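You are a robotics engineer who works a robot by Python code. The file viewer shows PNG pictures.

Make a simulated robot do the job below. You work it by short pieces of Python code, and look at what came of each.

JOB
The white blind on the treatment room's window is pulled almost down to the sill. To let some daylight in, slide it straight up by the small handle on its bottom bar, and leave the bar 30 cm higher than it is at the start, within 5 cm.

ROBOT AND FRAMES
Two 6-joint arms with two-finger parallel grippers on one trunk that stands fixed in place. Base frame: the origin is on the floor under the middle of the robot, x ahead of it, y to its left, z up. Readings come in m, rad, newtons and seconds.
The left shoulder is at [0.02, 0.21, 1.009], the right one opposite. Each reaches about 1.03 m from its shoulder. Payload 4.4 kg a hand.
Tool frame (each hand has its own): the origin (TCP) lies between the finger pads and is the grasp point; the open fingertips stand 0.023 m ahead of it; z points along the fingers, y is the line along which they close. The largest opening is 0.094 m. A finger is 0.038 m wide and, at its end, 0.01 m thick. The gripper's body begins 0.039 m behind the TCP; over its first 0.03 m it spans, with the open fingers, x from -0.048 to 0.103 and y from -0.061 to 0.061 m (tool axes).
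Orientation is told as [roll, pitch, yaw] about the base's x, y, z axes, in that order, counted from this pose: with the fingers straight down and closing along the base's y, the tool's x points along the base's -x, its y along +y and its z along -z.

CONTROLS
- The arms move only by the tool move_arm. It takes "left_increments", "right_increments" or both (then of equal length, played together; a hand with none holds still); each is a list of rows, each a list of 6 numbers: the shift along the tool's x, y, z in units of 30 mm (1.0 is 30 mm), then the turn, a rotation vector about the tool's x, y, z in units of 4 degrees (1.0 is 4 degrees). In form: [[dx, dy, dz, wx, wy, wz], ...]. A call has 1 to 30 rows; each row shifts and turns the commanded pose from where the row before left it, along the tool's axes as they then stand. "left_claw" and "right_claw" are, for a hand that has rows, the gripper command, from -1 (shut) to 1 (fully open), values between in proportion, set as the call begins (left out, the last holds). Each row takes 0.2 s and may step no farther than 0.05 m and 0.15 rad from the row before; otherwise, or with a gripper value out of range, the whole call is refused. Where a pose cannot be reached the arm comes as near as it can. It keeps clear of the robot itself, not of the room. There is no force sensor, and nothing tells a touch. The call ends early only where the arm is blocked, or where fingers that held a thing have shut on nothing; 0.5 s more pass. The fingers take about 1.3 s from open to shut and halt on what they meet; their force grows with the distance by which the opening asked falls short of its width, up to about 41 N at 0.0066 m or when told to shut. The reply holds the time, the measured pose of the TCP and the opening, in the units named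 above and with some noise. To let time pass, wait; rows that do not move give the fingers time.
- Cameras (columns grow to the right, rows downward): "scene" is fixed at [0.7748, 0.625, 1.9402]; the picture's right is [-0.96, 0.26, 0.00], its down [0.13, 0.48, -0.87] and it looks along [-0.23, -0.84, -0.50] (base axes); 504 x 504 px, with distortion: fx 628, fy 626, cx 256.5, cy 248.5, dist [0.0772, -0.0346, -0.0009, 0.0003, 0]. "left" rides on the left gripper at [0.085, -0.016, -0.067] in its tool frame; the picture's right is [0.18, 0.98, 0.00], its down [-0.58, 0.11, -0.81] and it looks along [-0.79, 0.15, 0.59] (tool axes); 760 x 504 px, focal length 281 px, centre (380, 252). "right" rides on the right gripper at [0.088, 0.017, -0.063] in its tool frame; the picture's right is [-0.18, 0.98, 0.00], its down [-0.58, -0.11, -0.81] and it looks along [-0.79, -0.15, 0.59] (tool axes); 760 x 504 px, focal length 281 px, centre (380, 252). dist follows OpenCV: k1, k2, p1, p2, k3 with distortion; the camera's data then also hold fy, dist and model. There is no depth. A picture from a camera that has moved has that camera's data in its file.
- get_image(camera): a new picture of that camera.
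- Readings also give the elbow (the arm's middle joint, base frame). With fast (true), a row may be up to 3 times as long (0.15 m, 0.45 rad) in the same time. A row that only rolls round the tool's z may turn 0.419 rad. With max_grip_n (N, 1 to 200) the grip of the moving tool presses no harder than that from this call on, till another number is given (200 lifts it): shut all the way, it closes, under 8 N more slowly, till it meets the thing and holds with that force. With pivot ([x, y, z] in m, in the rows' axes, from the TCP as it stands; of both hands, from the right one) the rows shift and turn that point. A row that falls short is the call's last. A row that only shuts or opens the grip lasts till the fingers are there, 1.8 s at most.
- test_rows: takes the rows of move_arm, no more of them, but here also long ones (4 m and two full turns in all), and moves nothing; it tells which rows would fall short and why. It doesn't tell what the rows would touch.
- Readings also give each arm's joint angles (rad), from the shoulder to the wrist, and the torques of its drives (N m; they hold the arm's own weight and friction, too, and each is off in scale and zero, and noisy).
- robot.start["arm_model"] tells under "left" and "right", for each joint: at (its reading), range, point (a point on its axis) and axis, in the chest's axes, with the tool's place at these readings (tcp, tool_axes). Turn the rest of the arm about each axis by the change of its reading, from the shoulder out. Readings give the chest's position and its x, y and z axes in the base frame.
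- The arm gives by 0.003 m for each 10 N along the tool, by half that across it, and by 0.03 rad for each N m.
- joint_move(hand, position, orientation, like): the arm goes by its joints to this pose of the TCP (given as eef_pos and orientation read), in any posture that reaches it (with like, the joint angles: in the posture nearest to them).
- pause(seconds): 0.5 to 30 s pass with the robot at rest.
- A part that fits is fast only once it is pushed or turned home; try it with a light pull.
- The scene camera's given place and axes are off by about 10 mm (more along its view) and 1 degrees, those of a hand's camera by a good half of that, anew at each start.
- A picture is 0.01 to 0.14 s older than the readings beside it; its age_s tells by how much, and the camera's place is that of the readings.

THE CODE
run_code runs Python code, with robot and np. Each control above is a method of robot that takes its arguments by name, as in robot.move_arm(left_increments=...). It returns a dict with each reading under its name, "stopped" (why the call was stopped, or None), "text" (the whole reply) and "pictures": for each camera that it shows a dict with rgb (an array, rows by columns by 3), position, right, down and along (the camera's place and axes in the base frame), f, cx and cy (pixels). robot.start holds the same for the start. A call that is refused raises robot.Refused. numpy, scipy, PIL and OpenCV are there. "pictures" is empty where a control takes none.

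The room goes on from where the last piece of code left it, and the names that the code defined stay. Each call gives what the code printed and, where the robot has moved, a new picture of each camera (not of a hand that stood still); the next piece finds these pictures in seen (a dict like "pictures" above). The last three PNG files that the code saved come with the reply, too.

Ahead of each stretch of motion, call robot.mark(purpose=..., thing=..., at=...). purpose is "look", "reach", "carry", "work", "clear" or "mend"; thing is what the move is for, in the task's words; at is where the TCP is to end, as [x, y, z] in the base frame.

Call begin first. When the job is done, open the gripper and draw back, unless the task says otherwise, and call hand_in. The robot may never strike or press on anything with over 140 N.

Request:
begin()

```text
The code runs in /workdir/runs/start0.
time: 0.0
left_eef_pos: [0.5801, 0.2093, 1.2655]
left_orientation: [0.0, 0.0, 0.0]
left_gripper_width: 0.094
left_joint angles: [-0.374, 0.354, 0.0, 1.435, -0.326, 1.491, 0.422]
left_joint torques: [-9.57, -13.22, 0.22, -7.44, -0.78, -0.2, 0.0]
left_elbow: [0.2098, 0.2867, 1.4324]
right_eef_pos: [0.4483, -0.2105, 1.2652]
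right_orientation: [-0.001, 0.001, 0.002]
right_gripper_width: 0.0941
right_joint angles: [-0.482, 0.077, 0.0, 1.815, -0.312, 1.424, 0.553]
right_joint torques: [-5.04, -9.97, -0.02, -10.88, -1.15, 0.18, -0.05]
right_elbow: [0.0883, -0.3365, 1.458]
chest position: [-0.0006, 0.001, 1.0085]
chest axes: [[1.0, 0.0, 0.0], [0.0, 1.0, 0.0], [0.0, 0.0, 1.0]]
at 0 s; pictures: scene, right, left
```

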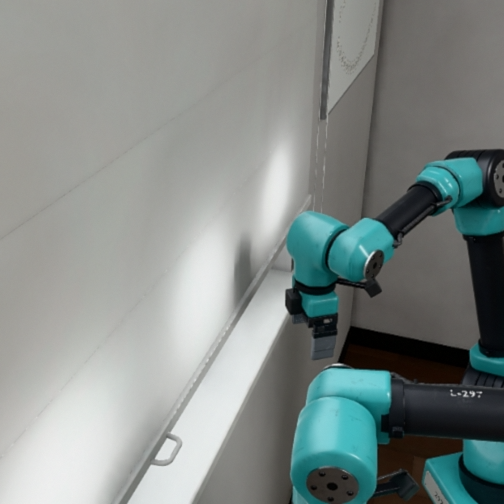

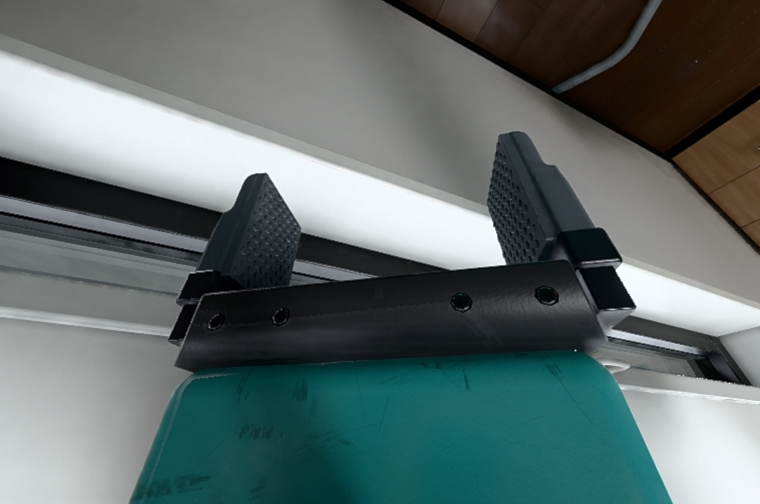

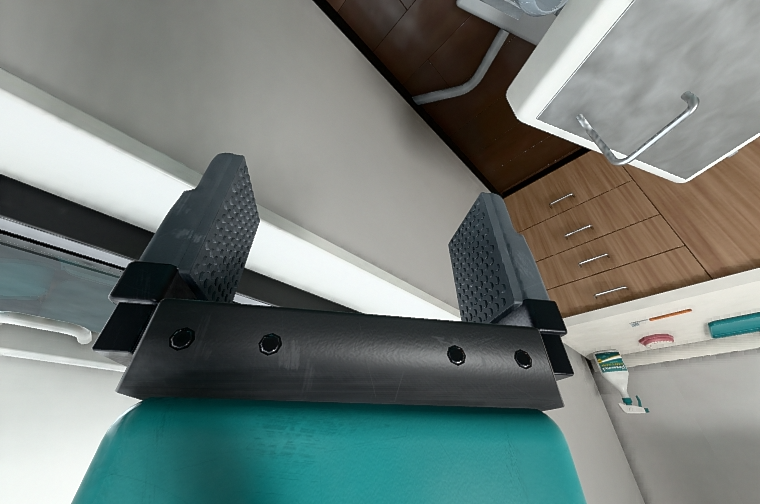

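```python
from PIL import Image
import cv2
s=robot.start
for k,v in s.items():
    if k not in('pictures','text'): print(k,v)
for c,p in s['pictures'].items():
    print(c,{k:v for k,v in p.items() if k!='rgb'})
    Image.fromarray(p['rgb']).save(f'start_{c}.png')
def crop(rgb,box,sc,name):
    im=Image.fromarray(rgb).crop(box); im=im.resize((im.width*sc,im.height*sc),Image.BICUBIC); im.save(name)
P0=s['pictures']
crop(P0['scene']['rgb'],(110,400,230,504),8,'a.png')
crop(P0['left']['rgb'],(0,270,150,400),7,'b.png')
crop(P0['right']['rgb'],(560,300,760,430),5,'c.png')
```

```text
stopped None
time 0.0
left_eef_pos [0.5801, 0.2093, 1.2655]
left_orientation [0.0, 0.0, 0.0]
left_gripper_width 0.094
left_joint angles [-0.374, 0.354, 0.0, 1.435, -0.326, 1.491, 0.422]
left_joint torques [-9.57, -13.22, 0.22, -7.44, -0.78, -0.2, 0.0]
left_elbow [0.2098, 0.2867, 1.4324]
right_eef_pos [0.4483, -0.2105, 1.2652]
right_orientation [-0.001, 0.001, 0.002]
right_gripper_width 0.0941
right_joint angles [-0.482, 0.077, 0.0, 1.815, -0.312, 1.424, 0.553]
right_joint torques [-5.04, -9.97, -0.02, -10.88, -1.15, 0.18, -0.05]
right_elbow [0.0883, -0.3365, 1.458]
chest position [-0.0006, 0.001, 1.0085]
chest axes [[1.0, 0.0, 0.0], [0.0, 1.0, 0.0], [0.0, 0.0, 1.0]]
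arm_model {'left': {'at': [-0.3742, 0.35465, 0.0, 1.43379, -0.32568, 1.49034, 0.42272], 'range': [[-2.25147, 2.25147], [-1.46608, 2.05949], [0.0, 0.0], [0.03491, 2.56563], [-2.86234, 2.86234], [-2.00713, 2.00713], [-3.00197, 3.00197]], 'point': [[0.02, 0.1484, -0.1677], [0.02, 0.2096, 0.0], [0.0653, 0.238, 0.1297], [0.2069, 0.2861, 0.4237], [0.3229, 0.2483, 0.4529], [0.5808, 0.2096, 0.4326], [0.5808, 0.2096, 0.3626]], 'axis': [[0.0, 0.3429, 0.9394], [0.3655, 0.8744, -0.3192], [0.0, 0.0, 0.0], [0.3655, 0.8744, -0.3192], [-0.9089, 0.4093, 0.0805], [0.4106, 0.9118, -0.0003], [0.0002, 0.0002, 1.0]], 'slides': [False, False, False, False, False, False, False], 'tcp': [0.5808, 0.2096, 0.2556], 'tool_axes': [[-1.0, 0.0004, 0.0002], [0.0004, 1.0, -0.0002], [-0.0002, -0.0002, -1.0]]}, 'right': {'at': [-0.48189, 0.07679, 0.0, 1.81462, -0.31206, 1.42454, 0.55379], 'range': [[-2.25147, 2.25147], [-1.46608, 2.05949], [0.0, 0.0], [0.03491, 2.56563], [-2.86234, 2.86234], [-2.00713, 2.00713], [-3.00197, 3.00197]], 'point': [[0.02, -0.1484, -0.1677], [0.02, -0.2096, 0.0], [0.0295, -0.2529, 0.1331], [0.088, -0.335, 0.4472], [0.1991, -0.281, 0.4686], [0.4482, -0.2097, 0.4321], [0.4482, -0.2097, 0.3621]], 'axis': [[0.0, 0.3429, -0.9394], [-0.4635, 0.8324, 0.3039], [0.0, 0.0, 0.0], [-0.4635, 0.8324, 0.3039], [0.841, 0.5212, -0.1451], [-0.5268, 0.85, 0.0], [0.0005, 0.0003, -1.0]], 'slides': [False, False, False, False, False, False, False], 'tcp': [0.4482, -0.2097, 0.2551], 'tool_axes': [[-1.0, -0.0011, -0.0005], [-0.0011, 1.0, 0.0003], [0.0005, 0.0003, -1.0]]}}
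scene {'position': array([0.7748, 0.625 , 1.9402]), 'right': array([-0.9645,  0.2641,  0.    ]), 'down': array([ 0.1314,  0.48  , -0.8674]), 'along': array([-0.2291, -0.8366, -0.4976]), 'f': 628.0, 'cx': 256.5, 'cy': 248.5, 'fy': 626.0, 'dist': array([ 0.0772, -0.0346, -0.0009,  0.0003,  0.    ]), 'model': 'radial', 'age_s': 0.026}
right {'position': array([ 0.3616, -0.1947,  1.3277]), 'right': array([ 1.829e-01,  9.831e-01, -1.000e-04]), 'down': array([ 0.582 , -0.1082,  0.806 ]), 'along': array([ 0.7924, -0.1475, -0.592 ]), 'f': 280.6, 'cx': 380.0, 'cy': 252.0, 'age_s': 0.022}
left {'position': array([0.4956, 0.1931, 1.3322]), 'right': array([-1.831e-01,  9.831e-01,  9.000e-04]), 'down': array([0.5819, 0.1076, 0.8062]), 'along': array([ 0.7924,  0.1482, -0.5918]), 'f': 280.6, 'cx': 380.0, 'cy': 252.0, 'age_s': 0.034}
at 0 s; pictures: a.png, b.png, c.png
```

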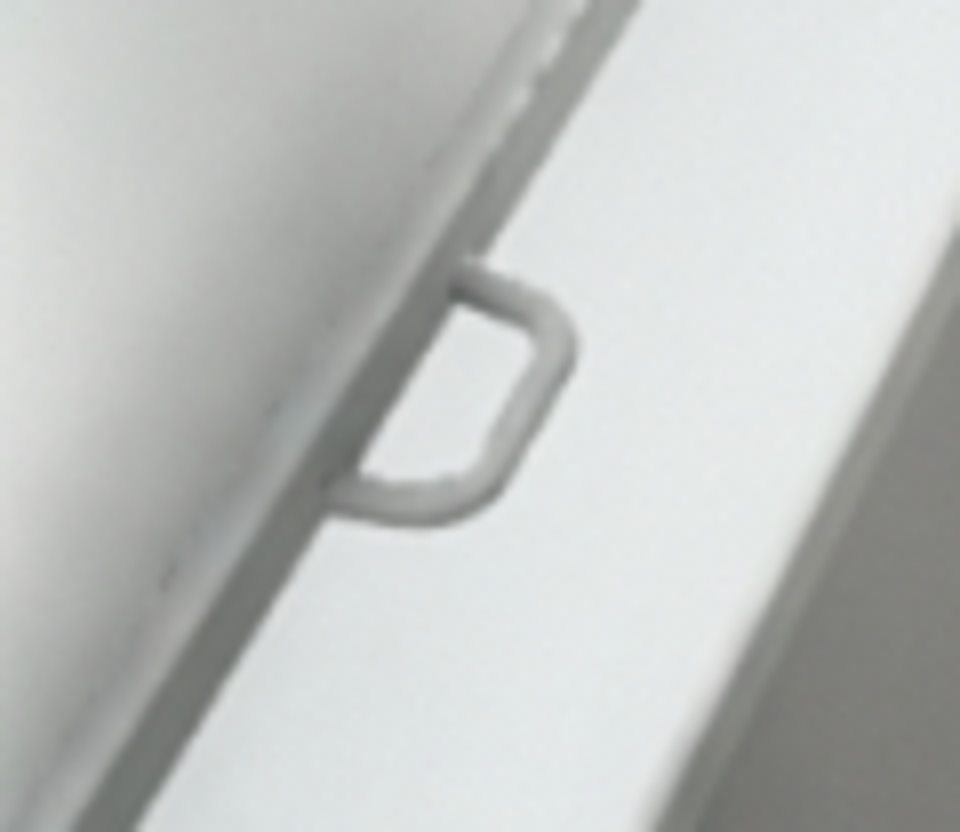

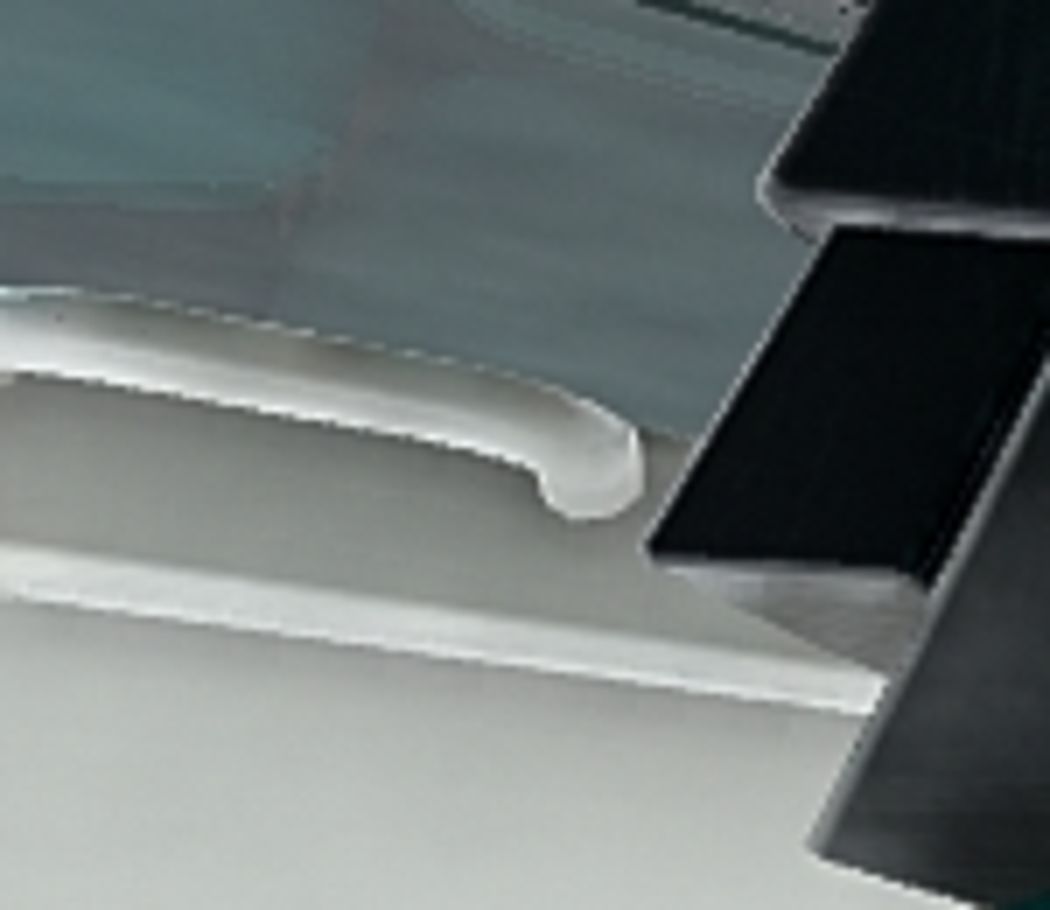

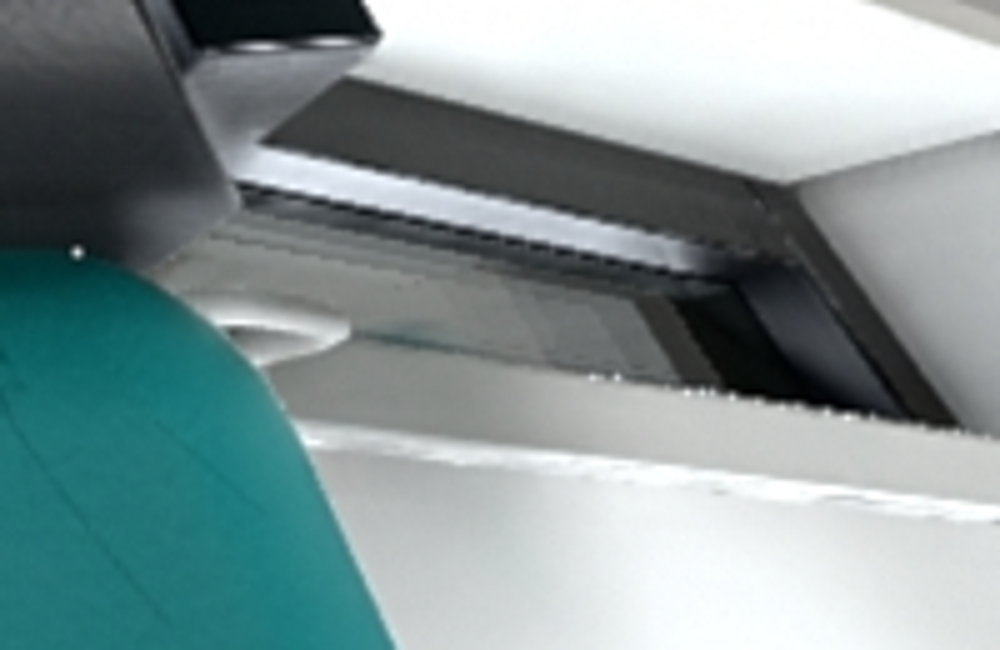

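```python
def ray(p,u,v):
    if 'dist' in p:
        K=np.array([[p['f'],0,p['cx']],[0,p.get('fy',p['f']),p['cy']],[0,0,1]])
        x,y=cv2.undistortPoints(np.array([[[u,v]]],float),K,np.array(p['dist']))[0,0]
    else:
        x,y=(u-p['cx'])/p['f'],(v-p['cy'])/p['f']
    d=x*np.array(p['right'])+y*np.array(p['down'])+np.array(p['along'])
    return np.array(p['position']),d/np.linalg.norm(d)
def proj(p,X):
    d=np.array(X)-p['position']; x,y,z=d@p['right'],d@p['down'],d@p['along']
    x/=z;y/=z
    if 'dist' in p:
        k1,k2,p1,p2,k3=p['dist']; r2=x*x+y*y; f=1+k1*r2+k2*r2**2+k3*r2**3
        x,y=x*f+2*p1*x*y+p2*(r2+2*x*x), y*f+p1*(r2+2*y*y)+2*p2*x*y
    return np.array([p['cx']+p['f']*x,p['cy']+p.get('fy',p['f'])*y])
def tri(rs):
    A=np.zeros((3,3));b=np.zeros(3)
    for o,d in rs:
        M=np.eye(3)-np.outer(d,d);A+=M;b+=M@o
    X=np.linalg.solve(A,b)
    return X,[round(np.linalg.norm(np.cross(X-o,d)),4) for o,d in rs]
np.set_printoptions(precision=4,suppress=True)
S,L,R=P0['scene'],P0['left'],P0['right']
print(tri([ray(S,152,461.4),ray(L,84,339.5),ray(R,611,370.5)]))
print(tri([ray(S,152,461.4),ray(L,84,339.5)]))
print(tri([ray(R,611,370.5),ray(L,84,339.5)]))
crop(S['rgb'],(0,0,504,504),3,'a.png')
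crop(L['rgb'],(0,0,760,504),2,'b.png')
crop(R['rgb'],(0,0,760,504),2,'c.png')
```

```text
(array([0.7515, 0.004 , 1.2524]), [np.float64(0.0034), np.float64(0.0048), np.float64(0.0075)])
(array([0.7526, 0.0044, 1.2572]), [np.float64(0.0004), np.float64(0.0004)])
(array([0.7504, 0.0057, 1.2515]), [np.float64(0.006), np.float64(0.006)])
at 0 s; pictures: a.png, b.png, c.png
```

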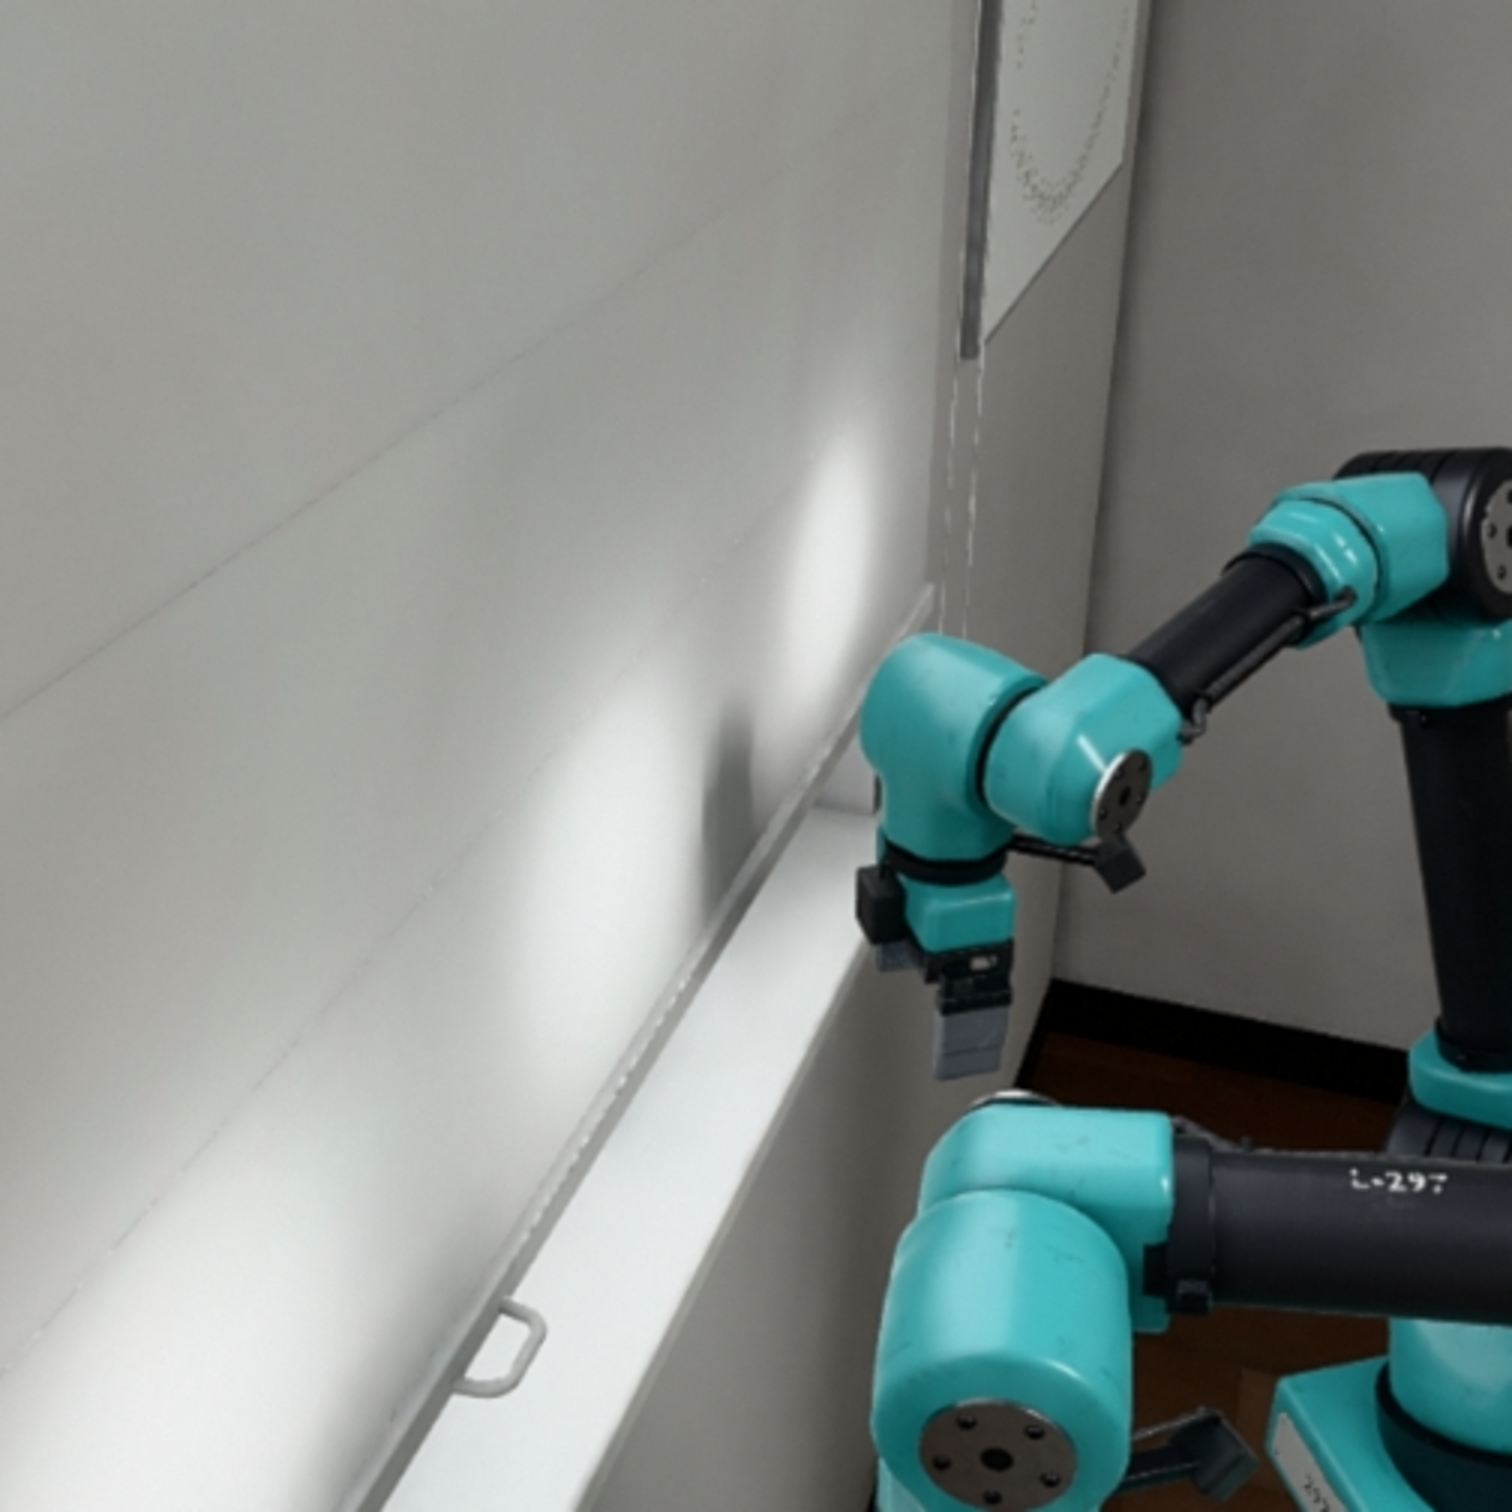

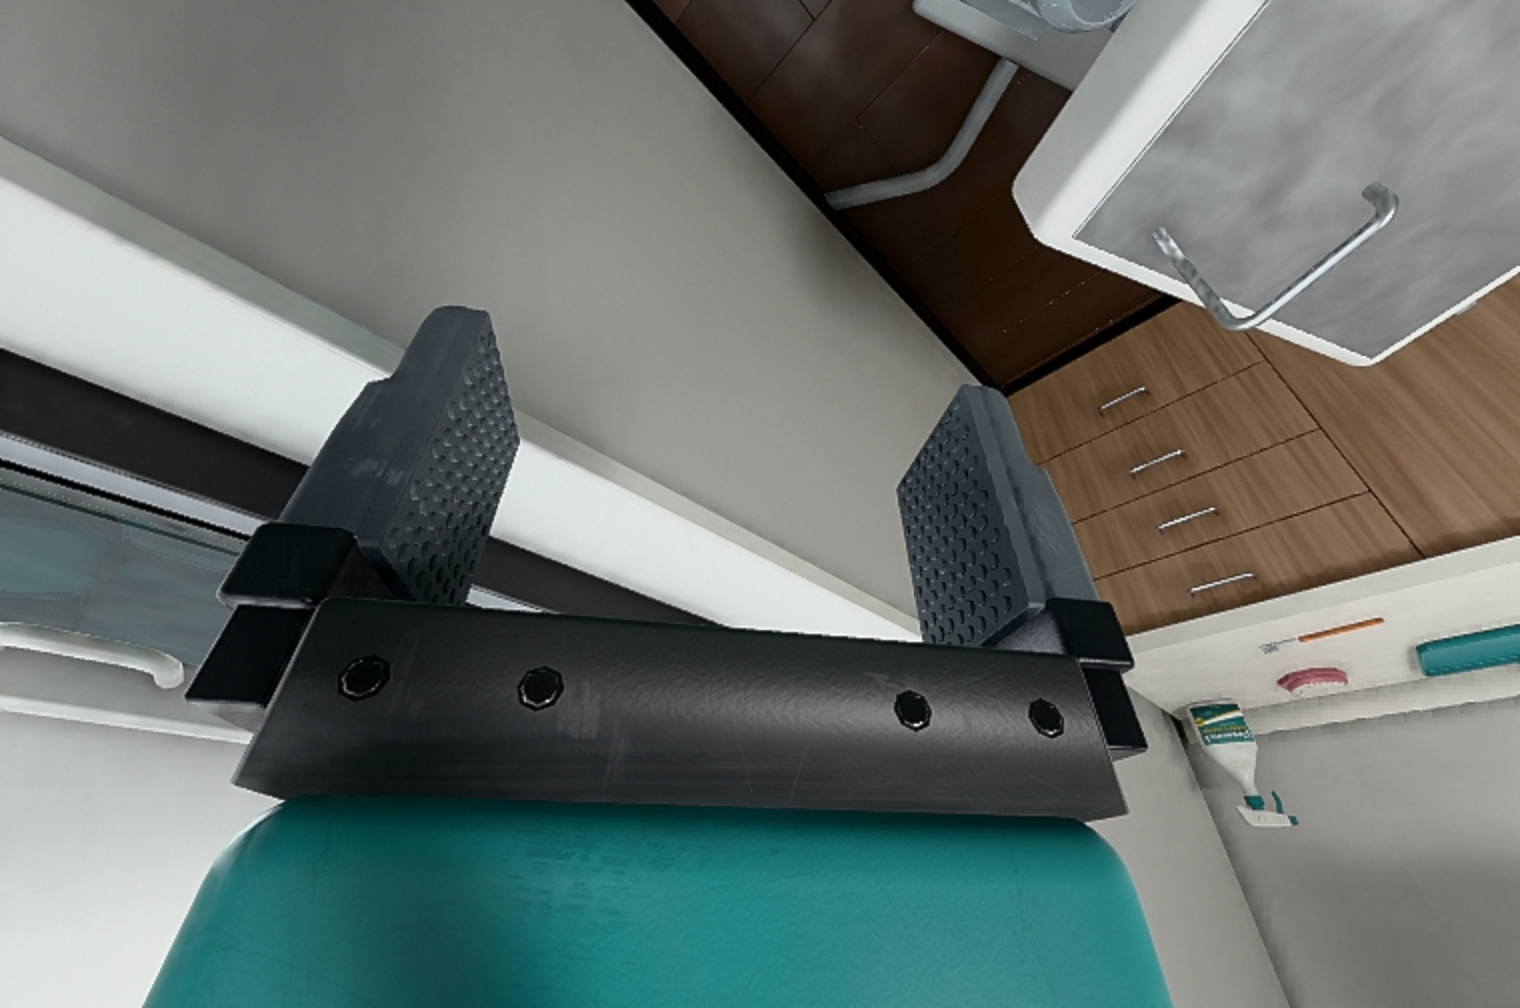

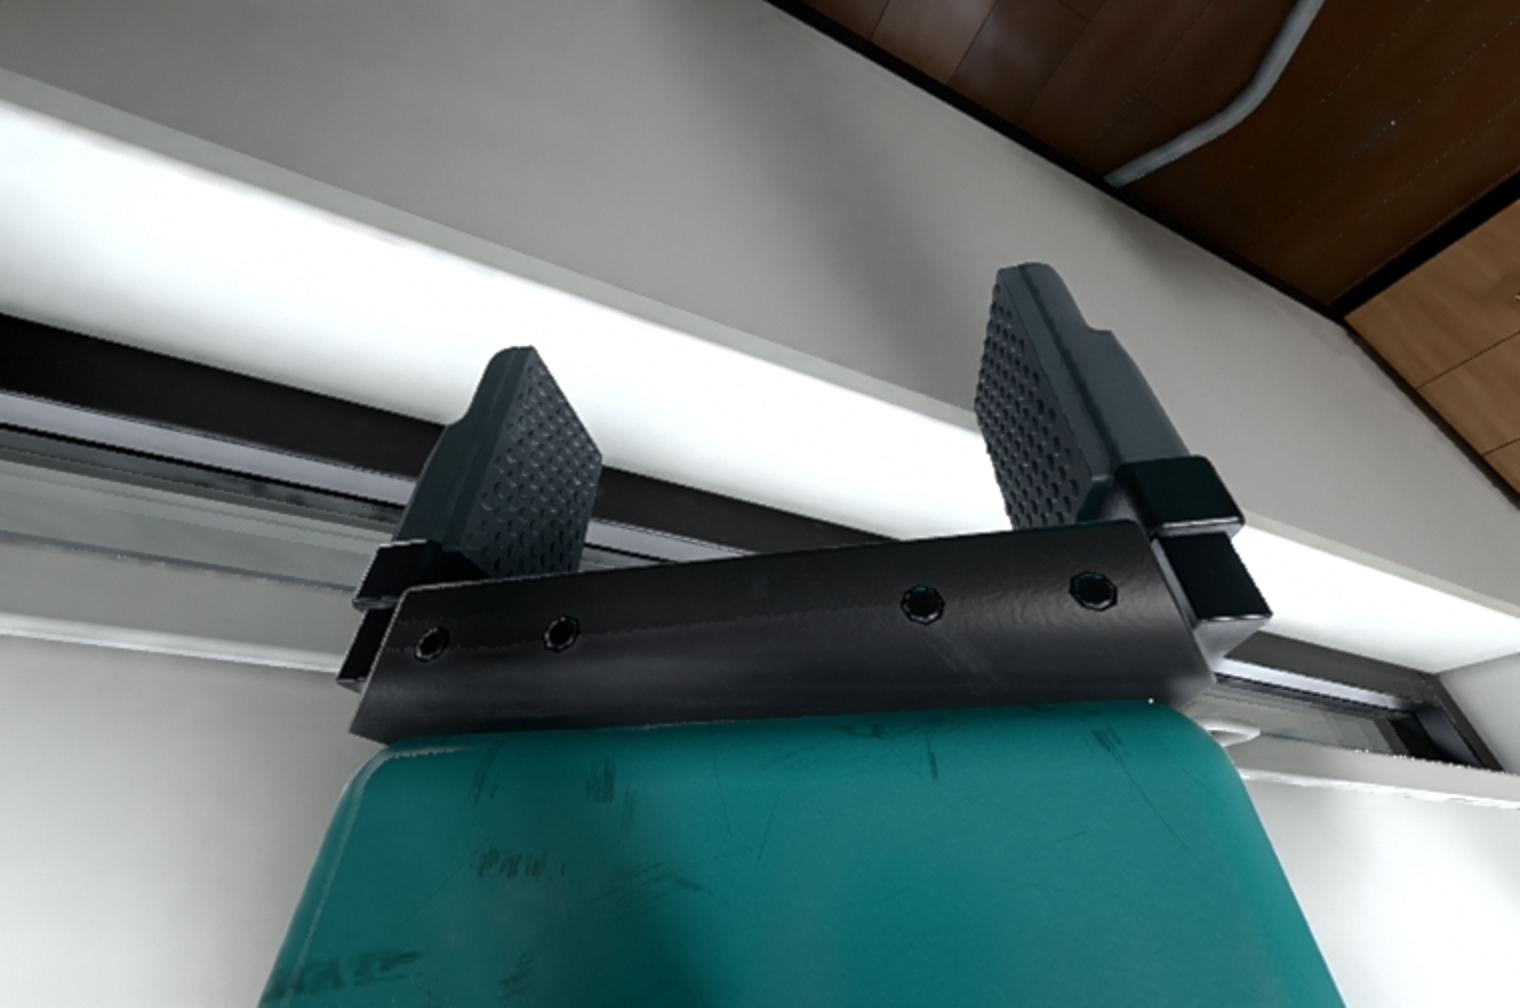

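```python
def onz(p,u,v,z):
    o,d=ray(p,u,v); return o+d*(z-o[2])/d[2]
z=1.256
def sc(u,v): return 110+u/8-0.5,400+v/8-0.5
for n,(u,v) in dict(nearroot=(338,495),farroot=(460,278),c1=(548,325),c1b=(555,360),mid=(525,420),c2=(490,475),c2b=(440,505)).items():
    print(n,onz(S,*sc(u,v),z))
# bar's lower front edge
pts=[sc(140,830),sc(640,0),(815/3,808/3),(700/3,990/3)]
E=np.array([onz(S,*p,1.245) for p in pts]);print(E)
d=E[2]-E[0];print(np.degrees(np.arctan2(d[0],d[1])))
# from left cam : top front edge of bar
def lc(u,v): return u/7-.5,270+v/7-.5
def planeN(p,a,b):
    o,d1=ray(p,*a);o,d2=ray(p,*b);n=np.cross(d1,d2);return o,n/np.linalg.norm(n)
def hdir(n):
    d=np.cross(n,[0,0,1]);d/=np.linalg.norm(d);d*=np.sign(d[1]);return np.degrees(np.arctan2(d[0],d[1]))
# sill front top edge
pl=[planeN(L,(0,88),(460,321)),planeN(R,(0,50),(760,312)),planeN(S,(572/3,1511/3),(868/3,943/3))]
for o,n in pl: print('sill dir',hdir(n))
for i,j in[(0,1),(0,2),(1,2)]:
    A=np.array([pl[i][1],pl[j][1],[0,1,0]]);b=[pl[i][1]@pl[i][0],pl[j][1]@pl[j][0],0]
    print(np.linalg.solve(A,b),np.cross(pl[i][1],pl[j][1]))
# skirting
print(hdir(planeN(L,(313,0),(492,192))[1]),hdir(planeN(R,(382,0),(670,161))[1]))
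```

```text
nearroot [0.7528 0.0027 1.256 ]
farroot [ 0.7259 -0.0404  1.256 ]
c1 [ 0.7124 -0.0252  1.256 ]
c1b [ 0.7125 -0.0169  1.256 ]
mid [ 0.7196 -0.0049  1.256 ]
c2 [0.7272 0.0054 1.256 ]
c2b [0.7363 0.0095 1.256 ]
[[ 0.7912  0.0519  1.245 ]
 [ 0.6811 -0.113   1.245 ]
 [ 0.4473 -0.4502  1.245 ]
 [ 0.5738 -0.2678  1.245 ]]
-145.5873559192495
sill dir 34.30097246463648
sill dir 33.95613088382515
sill dir 34.77207635095202
[0.6975 0.     1.1032] [0.1253 0.1902 0.0031]
[0.7385 0.     1.075 ] [-0.2832 -0.4046  0.0049]
[0.754  0.     1.0412] [-0.1646 -0.2301  0.0106]
33.49781577559534 33.508342461227244
at 0 s; pictures: none, as the robot has not moved
```

```python
from scipy.spatial.transform import Rotation as Rot, Slerp
R0=np.diag([-1.,1,-1])
def pose(r,h='left'): return np.array(r[h+'_eef_pos']),Rot.from_euler('xyz',r[h+'_orientation']).as_matrix()@R0
def rows_from(poses):
    out=[]
    for (p,Ra),(q,Rb) in zip(poses[:-1],poses[1:]):
        out.append([float(x) for x in np.r_[Ra.T@(q-p)/0.03,np.degrees(Rot.from_matrix(Ra.T@Rb).as_rotvec())/4]])
    return out
def ease(N):
    w=np.minimum(np.minimum(np.arange(1,N+1),np.arange(N,0,-1)),3).astype(float); return np.r_[0,np.cumsum(w)/w.sum()].clip(0,1)
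def seg(a,b,N):
    sl=Slerp([0,1],Rot.from_matrix([a[1],b[1]]))
    return [(a[0]+(b[0]-a[0])*u,sl(u).as_matrix()) for u in ease(N)]
th=np.radians(34); n=np.array([np.cos(th),-np.sin(th),0]); t=np.array([np.sin(th),np.cos(th),0]); Z=np.array([0,0,1.])
H=np.array([0.719,-0.005,1.255])
cur=pose(robot.start)
for sg in(1,-1):
    Rg=np.column_stack([sg*t,sg*Z,n])
    print(sg,np.linalg.det(Rg),np.degrees(Rot.from_matrix(cur[1].T@Rg).magnitude()))
    pre=(H-0.08*n,Rg);g=(H-0.007*n,Rg);up=(g[0]+0.3*Z,Rg);back=(up[0]-0.12*n,Rg)
    ps=seg(cur,pre,22)+[g,up,back]
    r=robot.test_rows(left_increments=rows_from(ps));print(r['text'])
```

```text
1 0.9999999999999999 141.2236417404019
left hand would fall short: row 17, 18, 19, 20, 21, 22, 23, 24, 25 (row 17: joint 4 at its end (1 is at the shoulder); short by 0.004 m and 0.07 rad; another posture of the arm reaches the last pose)
-1 0.9999999999999999 102.73273642316967
every row is in reach
at 0 s; pictures: scene
```

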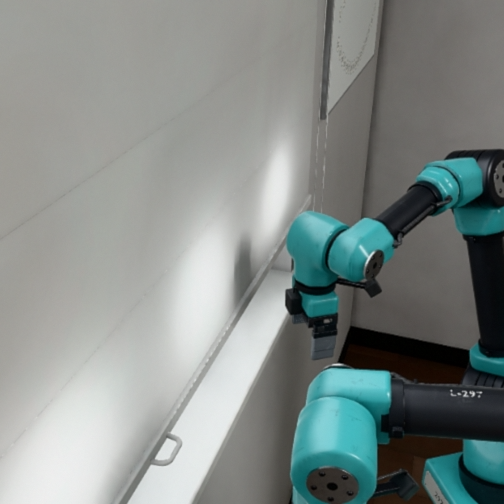

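```python
from scipy.optimize import least_squares
M=robot.start['arm_model']['left'];ch=np.array(robot.start['chest position'])
def fk(q):
    Rm=np.eye(3);tt=np.zeros(3);pts=[]
    for i in range(7):
        a=np.array(M['axis'][i]);p=np.array(M['point'][i]);pts.append(Rm@p+tt+ch)
        if np.linalg.norm(a)<.5: continue
        Ri=Rot.from_rotvec(a/np.linalg.norm(a)*(q[i]-M['at'][i])).as_matrix()
        tt=tt+Rm@(p-Ri@p);Rm=Rm@Ri
    return Rm@M['tcp']+tt+ch,Rm@np.array(M['tool_axes']).T,np.array(pts)
def ik(p,Rg,q0):
    def f(q):
        a,b,_=fk(q);return np.r_[a-p,0.2*Rot.from_matrix(b.T@Rg).as_rotvec(),q[2]]
    return least_squares(f,q0).x
Rg=np.column_stack([-t,-Z,n])
pre=(H-0.08*n,Rg);g=(H-0.007*n,Rg);up=(g[0]+0.3*Z,Rg);back=(up[0]-0.12*n,Rg)
q=np.array(M['at'])
for p,Rr in seg(cur,pre,16)+seg(g,up,8)+[back]:
    q=ik(p,Rr,q);P=fk(q)[2]
    print(np.round(q,2),'elbow',np.round(P[3],2),'wrist',np.round(P[5],2),'tcp',np.round(p,3))
```

```text
[-0.38  0.36  0.    1.43 -0.33  1.49  0.42] elbow [0.21 0.29 1.43] wrist [0.58 0.21 1.44] tcp [0.58  0.209 1.266]
[-0.38  0.35 -0.    1.43 -0.3   1.47  0.44] elbow [0.2  0.29 1.43] wrist [0.58 0.21 1.44] tcp [0.582 0.205 1.265]
[-0.37  0.34 -0.    1.44 -0.26  1.4   0.47] elbow [0.2  0.29 1.43] wrist [0.58 0.21 1.44] tcp [0.585 0.197 1.265]
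[-0.37  0.33  0.    1.45 -0.19  1.31  0.5 ] elbow [0.2  0.29 1.44] wrist [0.57 0.22 1.44] tcp [0.59  0.185 1.264]
[-0.36  0.31  0.    1.48 -0.12  1.2   0.53] elbow [0.19 0.3  1.44] wrist [0.56 0.22 1.43] tcp [0.596 0.173 1.263]
[-0.36  0.3   0.    1.51 -0.06  1.08  0.56] elbow [0.18 0.3  1.44] wrist [0.56 0.23 1.42] tcp [0.601 0.161 1.262]
[-0.36  0.28  0.    1.54  0.01  0.96  0.57] elbow [0.18 0.3  1.44] wrist [0.55 0.23 1.41] tcp [0.606 0.149 1.262]
[-0.36  0.27 -0.    1.58  0.08  0.84  0.58] elbow [0.17 0.31 1.44] wrist [0.54 0.23 1.4 ] tcp [0.611 0.137 1.261]
[-0.35  0.27 -0.    1.61  0.17  0.71  0.57] elbow [0.17 0.31 1.44] wrist [0.54 0.22 1.38] tcp [0.616 0.125 1.26 ]
[-0.35  0.26  0.    1.65  0.27  0.58  0.54] elbow [0.17 0.31 1.44] wrist [0.53 0.22 1.37] tcp [0.622 0.112 1.26 ]
[-0.35  0.26  0.    1.67  0.42  0.46  0.46] elbow [0.17 0.31 1.44] wrist [0.52 0.21 1.35] tcp [0.627 0.1   1.259]
[-0.35  0.27  0.    1.68  0.64  0.35  0.3 ] elbow [0.17 0.31 1.44] wrist [0.52 0.2  1.33] tcp [0.632 0.088 1.258]
[-0.32  0.29 -0.    1.68  0.99  0.29  0.01] elbow [0.18 0.31 1.44] wrist [0.51 0.19 1.31] tcp [0.637 0.076 1.257]
[-0.27  0.31 -0.    1.68  1.5   0.3  -0.45] elbow [0.19 0.31 1.43] wrist [0.51 0.17 1.29] tcp [0.642 0.064 1.256]
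[-0.22  0.33 -0.    1.73  2.01  0.38 -0.93] elbow [0.21 0.32 1.43] wrist [0.51 0.16 1.27] tcp [0.647 0.052 1.256]
[-0.21  0.35 -0.    1.78  2.27  0.47 -1.15] elbow [0.22 0.32 1.42] wrist [0.51 0.15 1.26] tcp [0.651 0.044 1.255]
[-0.2   0.37  0.    1.8   2.37  0.52 -1.24] elbow [0.22 0.32 1.42] wrist [0.51 0.14 1.26] tcp [0.653 0.04  1.255]
[-0.25  0.51 -0.    1.6   2.36  0.45 -1.2 ] elbow [0.27 0.28 1.4 ] wrist [0.57 0.1  1.26] tcp [ 0.713 -0.001  1.255]
[-0.26  0.49 -0.    1.57  2.32  0.41 -1.15] elbow [0.27 0.28 1.4 ] wrist [0.57 0.1  1.27] tcp [ 0.713 -0.001  1.272]
[-0.29  0.47 -0.    1.5   2.19  0.33 -0.99] elbow [0.26 0.28 1.41] wrist [0.57 0.1  1.31] tcp [ 0.713 -0.001  1.305]
[-0.36  0.45 -0.    1.37  1.81  0.21 -0.58] elbow [0.24 0.27 1.42] wrist [0.57 0.1  1.36] tcp [ 0.713 -0.001  1.355]
[-0.47  0.43 -0.    1.28  1.06  0.1   0.2 ] elbow [0.23 0.25 1.43] wrist [0.57 0.1  1.41] tcp [ 0.713 -0.001  1.405]
[-0.56  0.43  0.    1.3   0.18  0.04  1.1 ] elbow [0.22 0.24 1.43] wrist [0.57 0.1  1.46] tcp [ 0.713 -0.001  1.455]
[-0.53  0.42  0.    1.36 -0.96 -0.04  2.23] elbow [0.22 0.24 1.43] wrist [0.57 0.1  1.51] tcp [ 0.713 -0.001  1.505]
[-0.44  0.44  0.    1.27 -1.99 -0.14  3.24] elbow [0.23 0.26 1.42] wrist [0.57 0.1  1.54] tcp [ 0.713 -0.001  1.538]
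[-0.41  0.46  0.    1.16 -2.35 -0.21  3.61] elbow [0.24 0.26 1.42] wrist [0.57 0.1  1.56] tcp [ 0.713 -0.001  1.555]
[-0.45  0.17 -0.    1.58 -1.72 -0.11  2.98] elbow [0.13 0.32 1.45] wrist [0.47 0.16 1.56] tcp [0.614 0.066 1.555]
at 0 s; pictures: none, as the robot has not moved
```

```python
def Rgrasp(yaw,pitch=0):
    return Rot.from_rotvec(Z*np.radians(yaw)).as_matrix()@Rot.from_rotvec(t*np.radians(pitch)).as_matrix()@np.column_stack([-t,-Z,n])
for yaw in(-20,-15,-10,10,15,20):
  for pitch in (0,):
    Rg=Rgrasp(yaw,pitch);a=Rg[:,2]
    g=(H-0.008*n,Rg);pre=(g[0]-0.07*a,Rg);up=(g[0]+0.3*Z,Rg);back=(up[0]-0.12*a,Rg)
    q=np.array(M['at']);Q=[]
    for p,Rr in seg(cur,pre,30)+seg(pre,g,5)+seg(g,up,30)+seg(up,back,8):
        q=ik(p,Rr,q);Q.append(q)
    Q=np.array(Q)
    print(yaw,pitch,'min bend appr',np.abs(Q[:31,5]).min().round(2),'lift',np.abs(Q[37:68,5]).min().round(2),'travel',np.abs(np.diff(Q,axis=0)).sum(0).round(2))
    print('   pre',Q[30].round(2),'g',Q[37].round(2),'up',Q[67].round(2),'back',Q[-1].round(2))
```

```text
-20 0 min bend appr 0.68 lift 0.57 travel [0.64 0.65 0.   1.39 3.12 1.2  2.46]
   pre [-0.16  0.43 -0.    1.57  1.63  0.71 -0.54] g [-0.24  0.54 -0.    1.42  1.63  0.64 -0.5 ] up [-0.49  0.57  0.    0.67  0.62  0.73  0.75] back [-0.39  0.31  0.    0.99  0.77  0.75  0.58]
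-15 0 min bend appr 0.58 lift 0.46 travel [0.62 0.67 0.   1.41 3.48 1.34 2.81]
   pre [-0.18  0.41  0.    1.63  1.76  0.64 -0.66] g [-0.25  0.53  0.    1.46  1.75  0.57 -0.61] up [-0.52  0.54 -0.    0.76  0.52  0.62  0.81] back [-0.44  0.27 -0.    1.08  0.68  0.61  0.65]
-10 0 min bend appr 0.48 lift 0.34 travel [0.61 0.7  0.   1.43 3.93 1.53 3.27]
   pre [-0.19  0.39 -0.    1.68  1.92  0.57 -0.81] g [-0.25  0.52 -0.    1.5   1.91  0.5  -0.76] up [-0.55  0.51 -0.    0.83  0.39  0.5   0.93] back [-0.5   0.23  0.    1.17  0.53  0.47  0.78]
10 0 min bend appr 0.07 lift 0.0 travel [0.6  0.76 0.   1.79 6.08 2.74 5.76]
   pre [-0.25  0.37  0.    1.93  2.88  0.6  -1.69] g [-0.27  0.5   0.    1.72  2.88  0.53 -1.68] up [-0.54  0.44 -0.    1.26  4.75  0.15 -3.48] back [-0.51  0.17 -0.    1.61  4.22  0.12 -2.96]
15 0 min bend appr 0.01 lift 0.17 travel [0.47 0.81 0.   2.2  5.4  2.78 6.03]
   pre [-0.55  0.38 -0.    1.9   0.41 -0.64  0.93] g [-0.52  0.51 -0.    1.7   0.4  -0.56  0.91] up [-0.46  0.48 -0.    0.93  2.63 -0.31 -1.4 ] back [-0.52  0.2   0.    1.27  2.34 -0.29 -1.1 ]
20 0 min bend appr 0.0 lift 0.32 travel [0.7  0.83 0.   2.16 6.16 2.82 6.41]
   pre [-0.33  0.39 -0.    2.01 -3.    0.75  4.28] g [-0.31  0.51  0.    1.81 -3.01  0.67  4.27] up [-0.57  0.46  0.    1.27 -1.75  0.34  3.02] back [-0.62  0.19  0.    1.62 -1.93  0.41  3.23]
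at 0 s; pictures: none, as the robot has not moved
```

```python
Rg=Rgrasp(-13);a=Rg[:,2]
g=(H-0.010*a,Rg);pre=(g[0]-0.055*a,Rg);up=(g[0]+0.3*Z,Rg);back=(up[0]-0.12*a,Rg)
ps=seg(cur,pre,16);rows=rows_from(ps)
print(np.linalg.norm(np.array(rows)[:,3:],axis=1).max()*4)
tr=robot.test_rows(left_increments=rows_from(ps+[g,up,back]))['text'];print(tr)
if 'every row is in reach' in tr:
    robot.mark(purpose='reach',thing="small handle on the blind's bottom bar",at=[float(x) for x in g[0]])
    r=robot.move_arm(left_increments=rows,left_claw=0.0);print(r['text']);cmd=pre
    print(pose(r),pre)
```

```text
6.979963051282869
every row is in reach
time: 3.6
left_eef_pos: [0.676, 0.0423, 1.2527]
left_orientation: [-1.568, 0.0, 0.748]
left_gripper_width: 0.0468
left_joint angles: [-0.188, 0.424, 0.0, 1.614, 1.806, 0.597, -0.7]
left_joint torques: [-9.85, -16.2, 0.41, -7.22, 1.02, 0.62, -0.01]
left_elbow: [0.2436, 0.31, 1.4088]
right_eef_pos: [0.4484, -0.2104, 1.2652]
right_orientation: [-0.001, 0.001, 0.002]
right_gripper_width: 0.0941
right_joint angles: [-0.482, 0.077, 0.0, 1.815, -0.312, 1.424, 0.553]
right_joint torques: [-5.25, -9.69, -0.18, -10.9, -1.1, 0.09, -0.03]
right_elbow: [0.0883, -0.3365, 1.458]
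left joints allow a turn about the tool's z of: [2.269, -3.665]
chest position: [-0.0006, 0.001, 1.0085]
chest axes: [[1.0, 0.0, 0.0], [0.0, 1.0, 0.0], [0.0, 0.0, 1.0]]
(array([0.676 , 0.0423, 1.2527]), array([[-0.7331, -0.0019,  0.6802],
       [-0.6802,  0.002 , -0.733 ],
       [-0.    , -1.    , -0.0028]])) (array([0.6747, 0.0425, 1.255 ]), array([[-0.7314,  0.    ,  0.682 ],
       [-0.682 ,  0.    , -0.7314],
       [ 0.    , -1.    ,  0.    ]]))
at 4 s; pictures: scene, left
```

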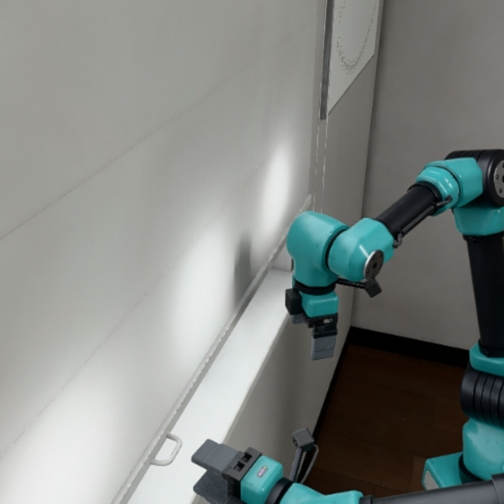

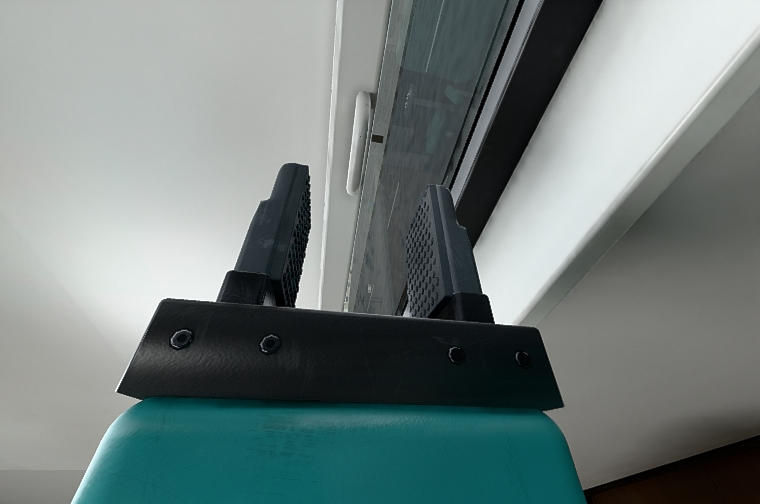

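```python
L1,S1=seen['left'],seen['scene']
loop=np.array([[0.7528,0.0027,1.256],[0.7363,0.0095,1.256],[0.7272,0.0054,1.256],[0.7196,-0.0049,1.256],[0.7125,-0.0169,1.256],[0.7124,-0.0252,1.256],[0.7259,-0.0404,1.256]])
from PIL import ImageDraw
def over(p,box,scale,name,sets):
    im=Image.fromarray(p['rgb']).crop(box); im=im.resize((im.width*scale,im.height*scale),Image.BICUBIC);d=ImageDraw.Draw(im)
    for X,col in sets:
        for x in X:
            u,v=(proj(p,x)+.5-box[:2])*scale;d.ellipse([u-4,v-4,u+4,v+4],fill=col)
    im.save(name)
def tips(r):
    p,Rr=pose(r);w=r['left_gripper_width']/2
    return [p+Rr@[x,y,0.023] for x in(-.019,.019) for y in(-w,w)]
over(L1,(260,60,480,290),5,'a.png',[(loop,'red'),(tips(r),'lime')])
over(S1,(130,400,270,504),8,'b.png',[(loop,'red'),(tips(r),'lime')])
over(L,(0,270,150,400),6,'c.png',[(loop,'red')])
```

```text
at 4 s; pictures: a.png, b.png, c.png
```

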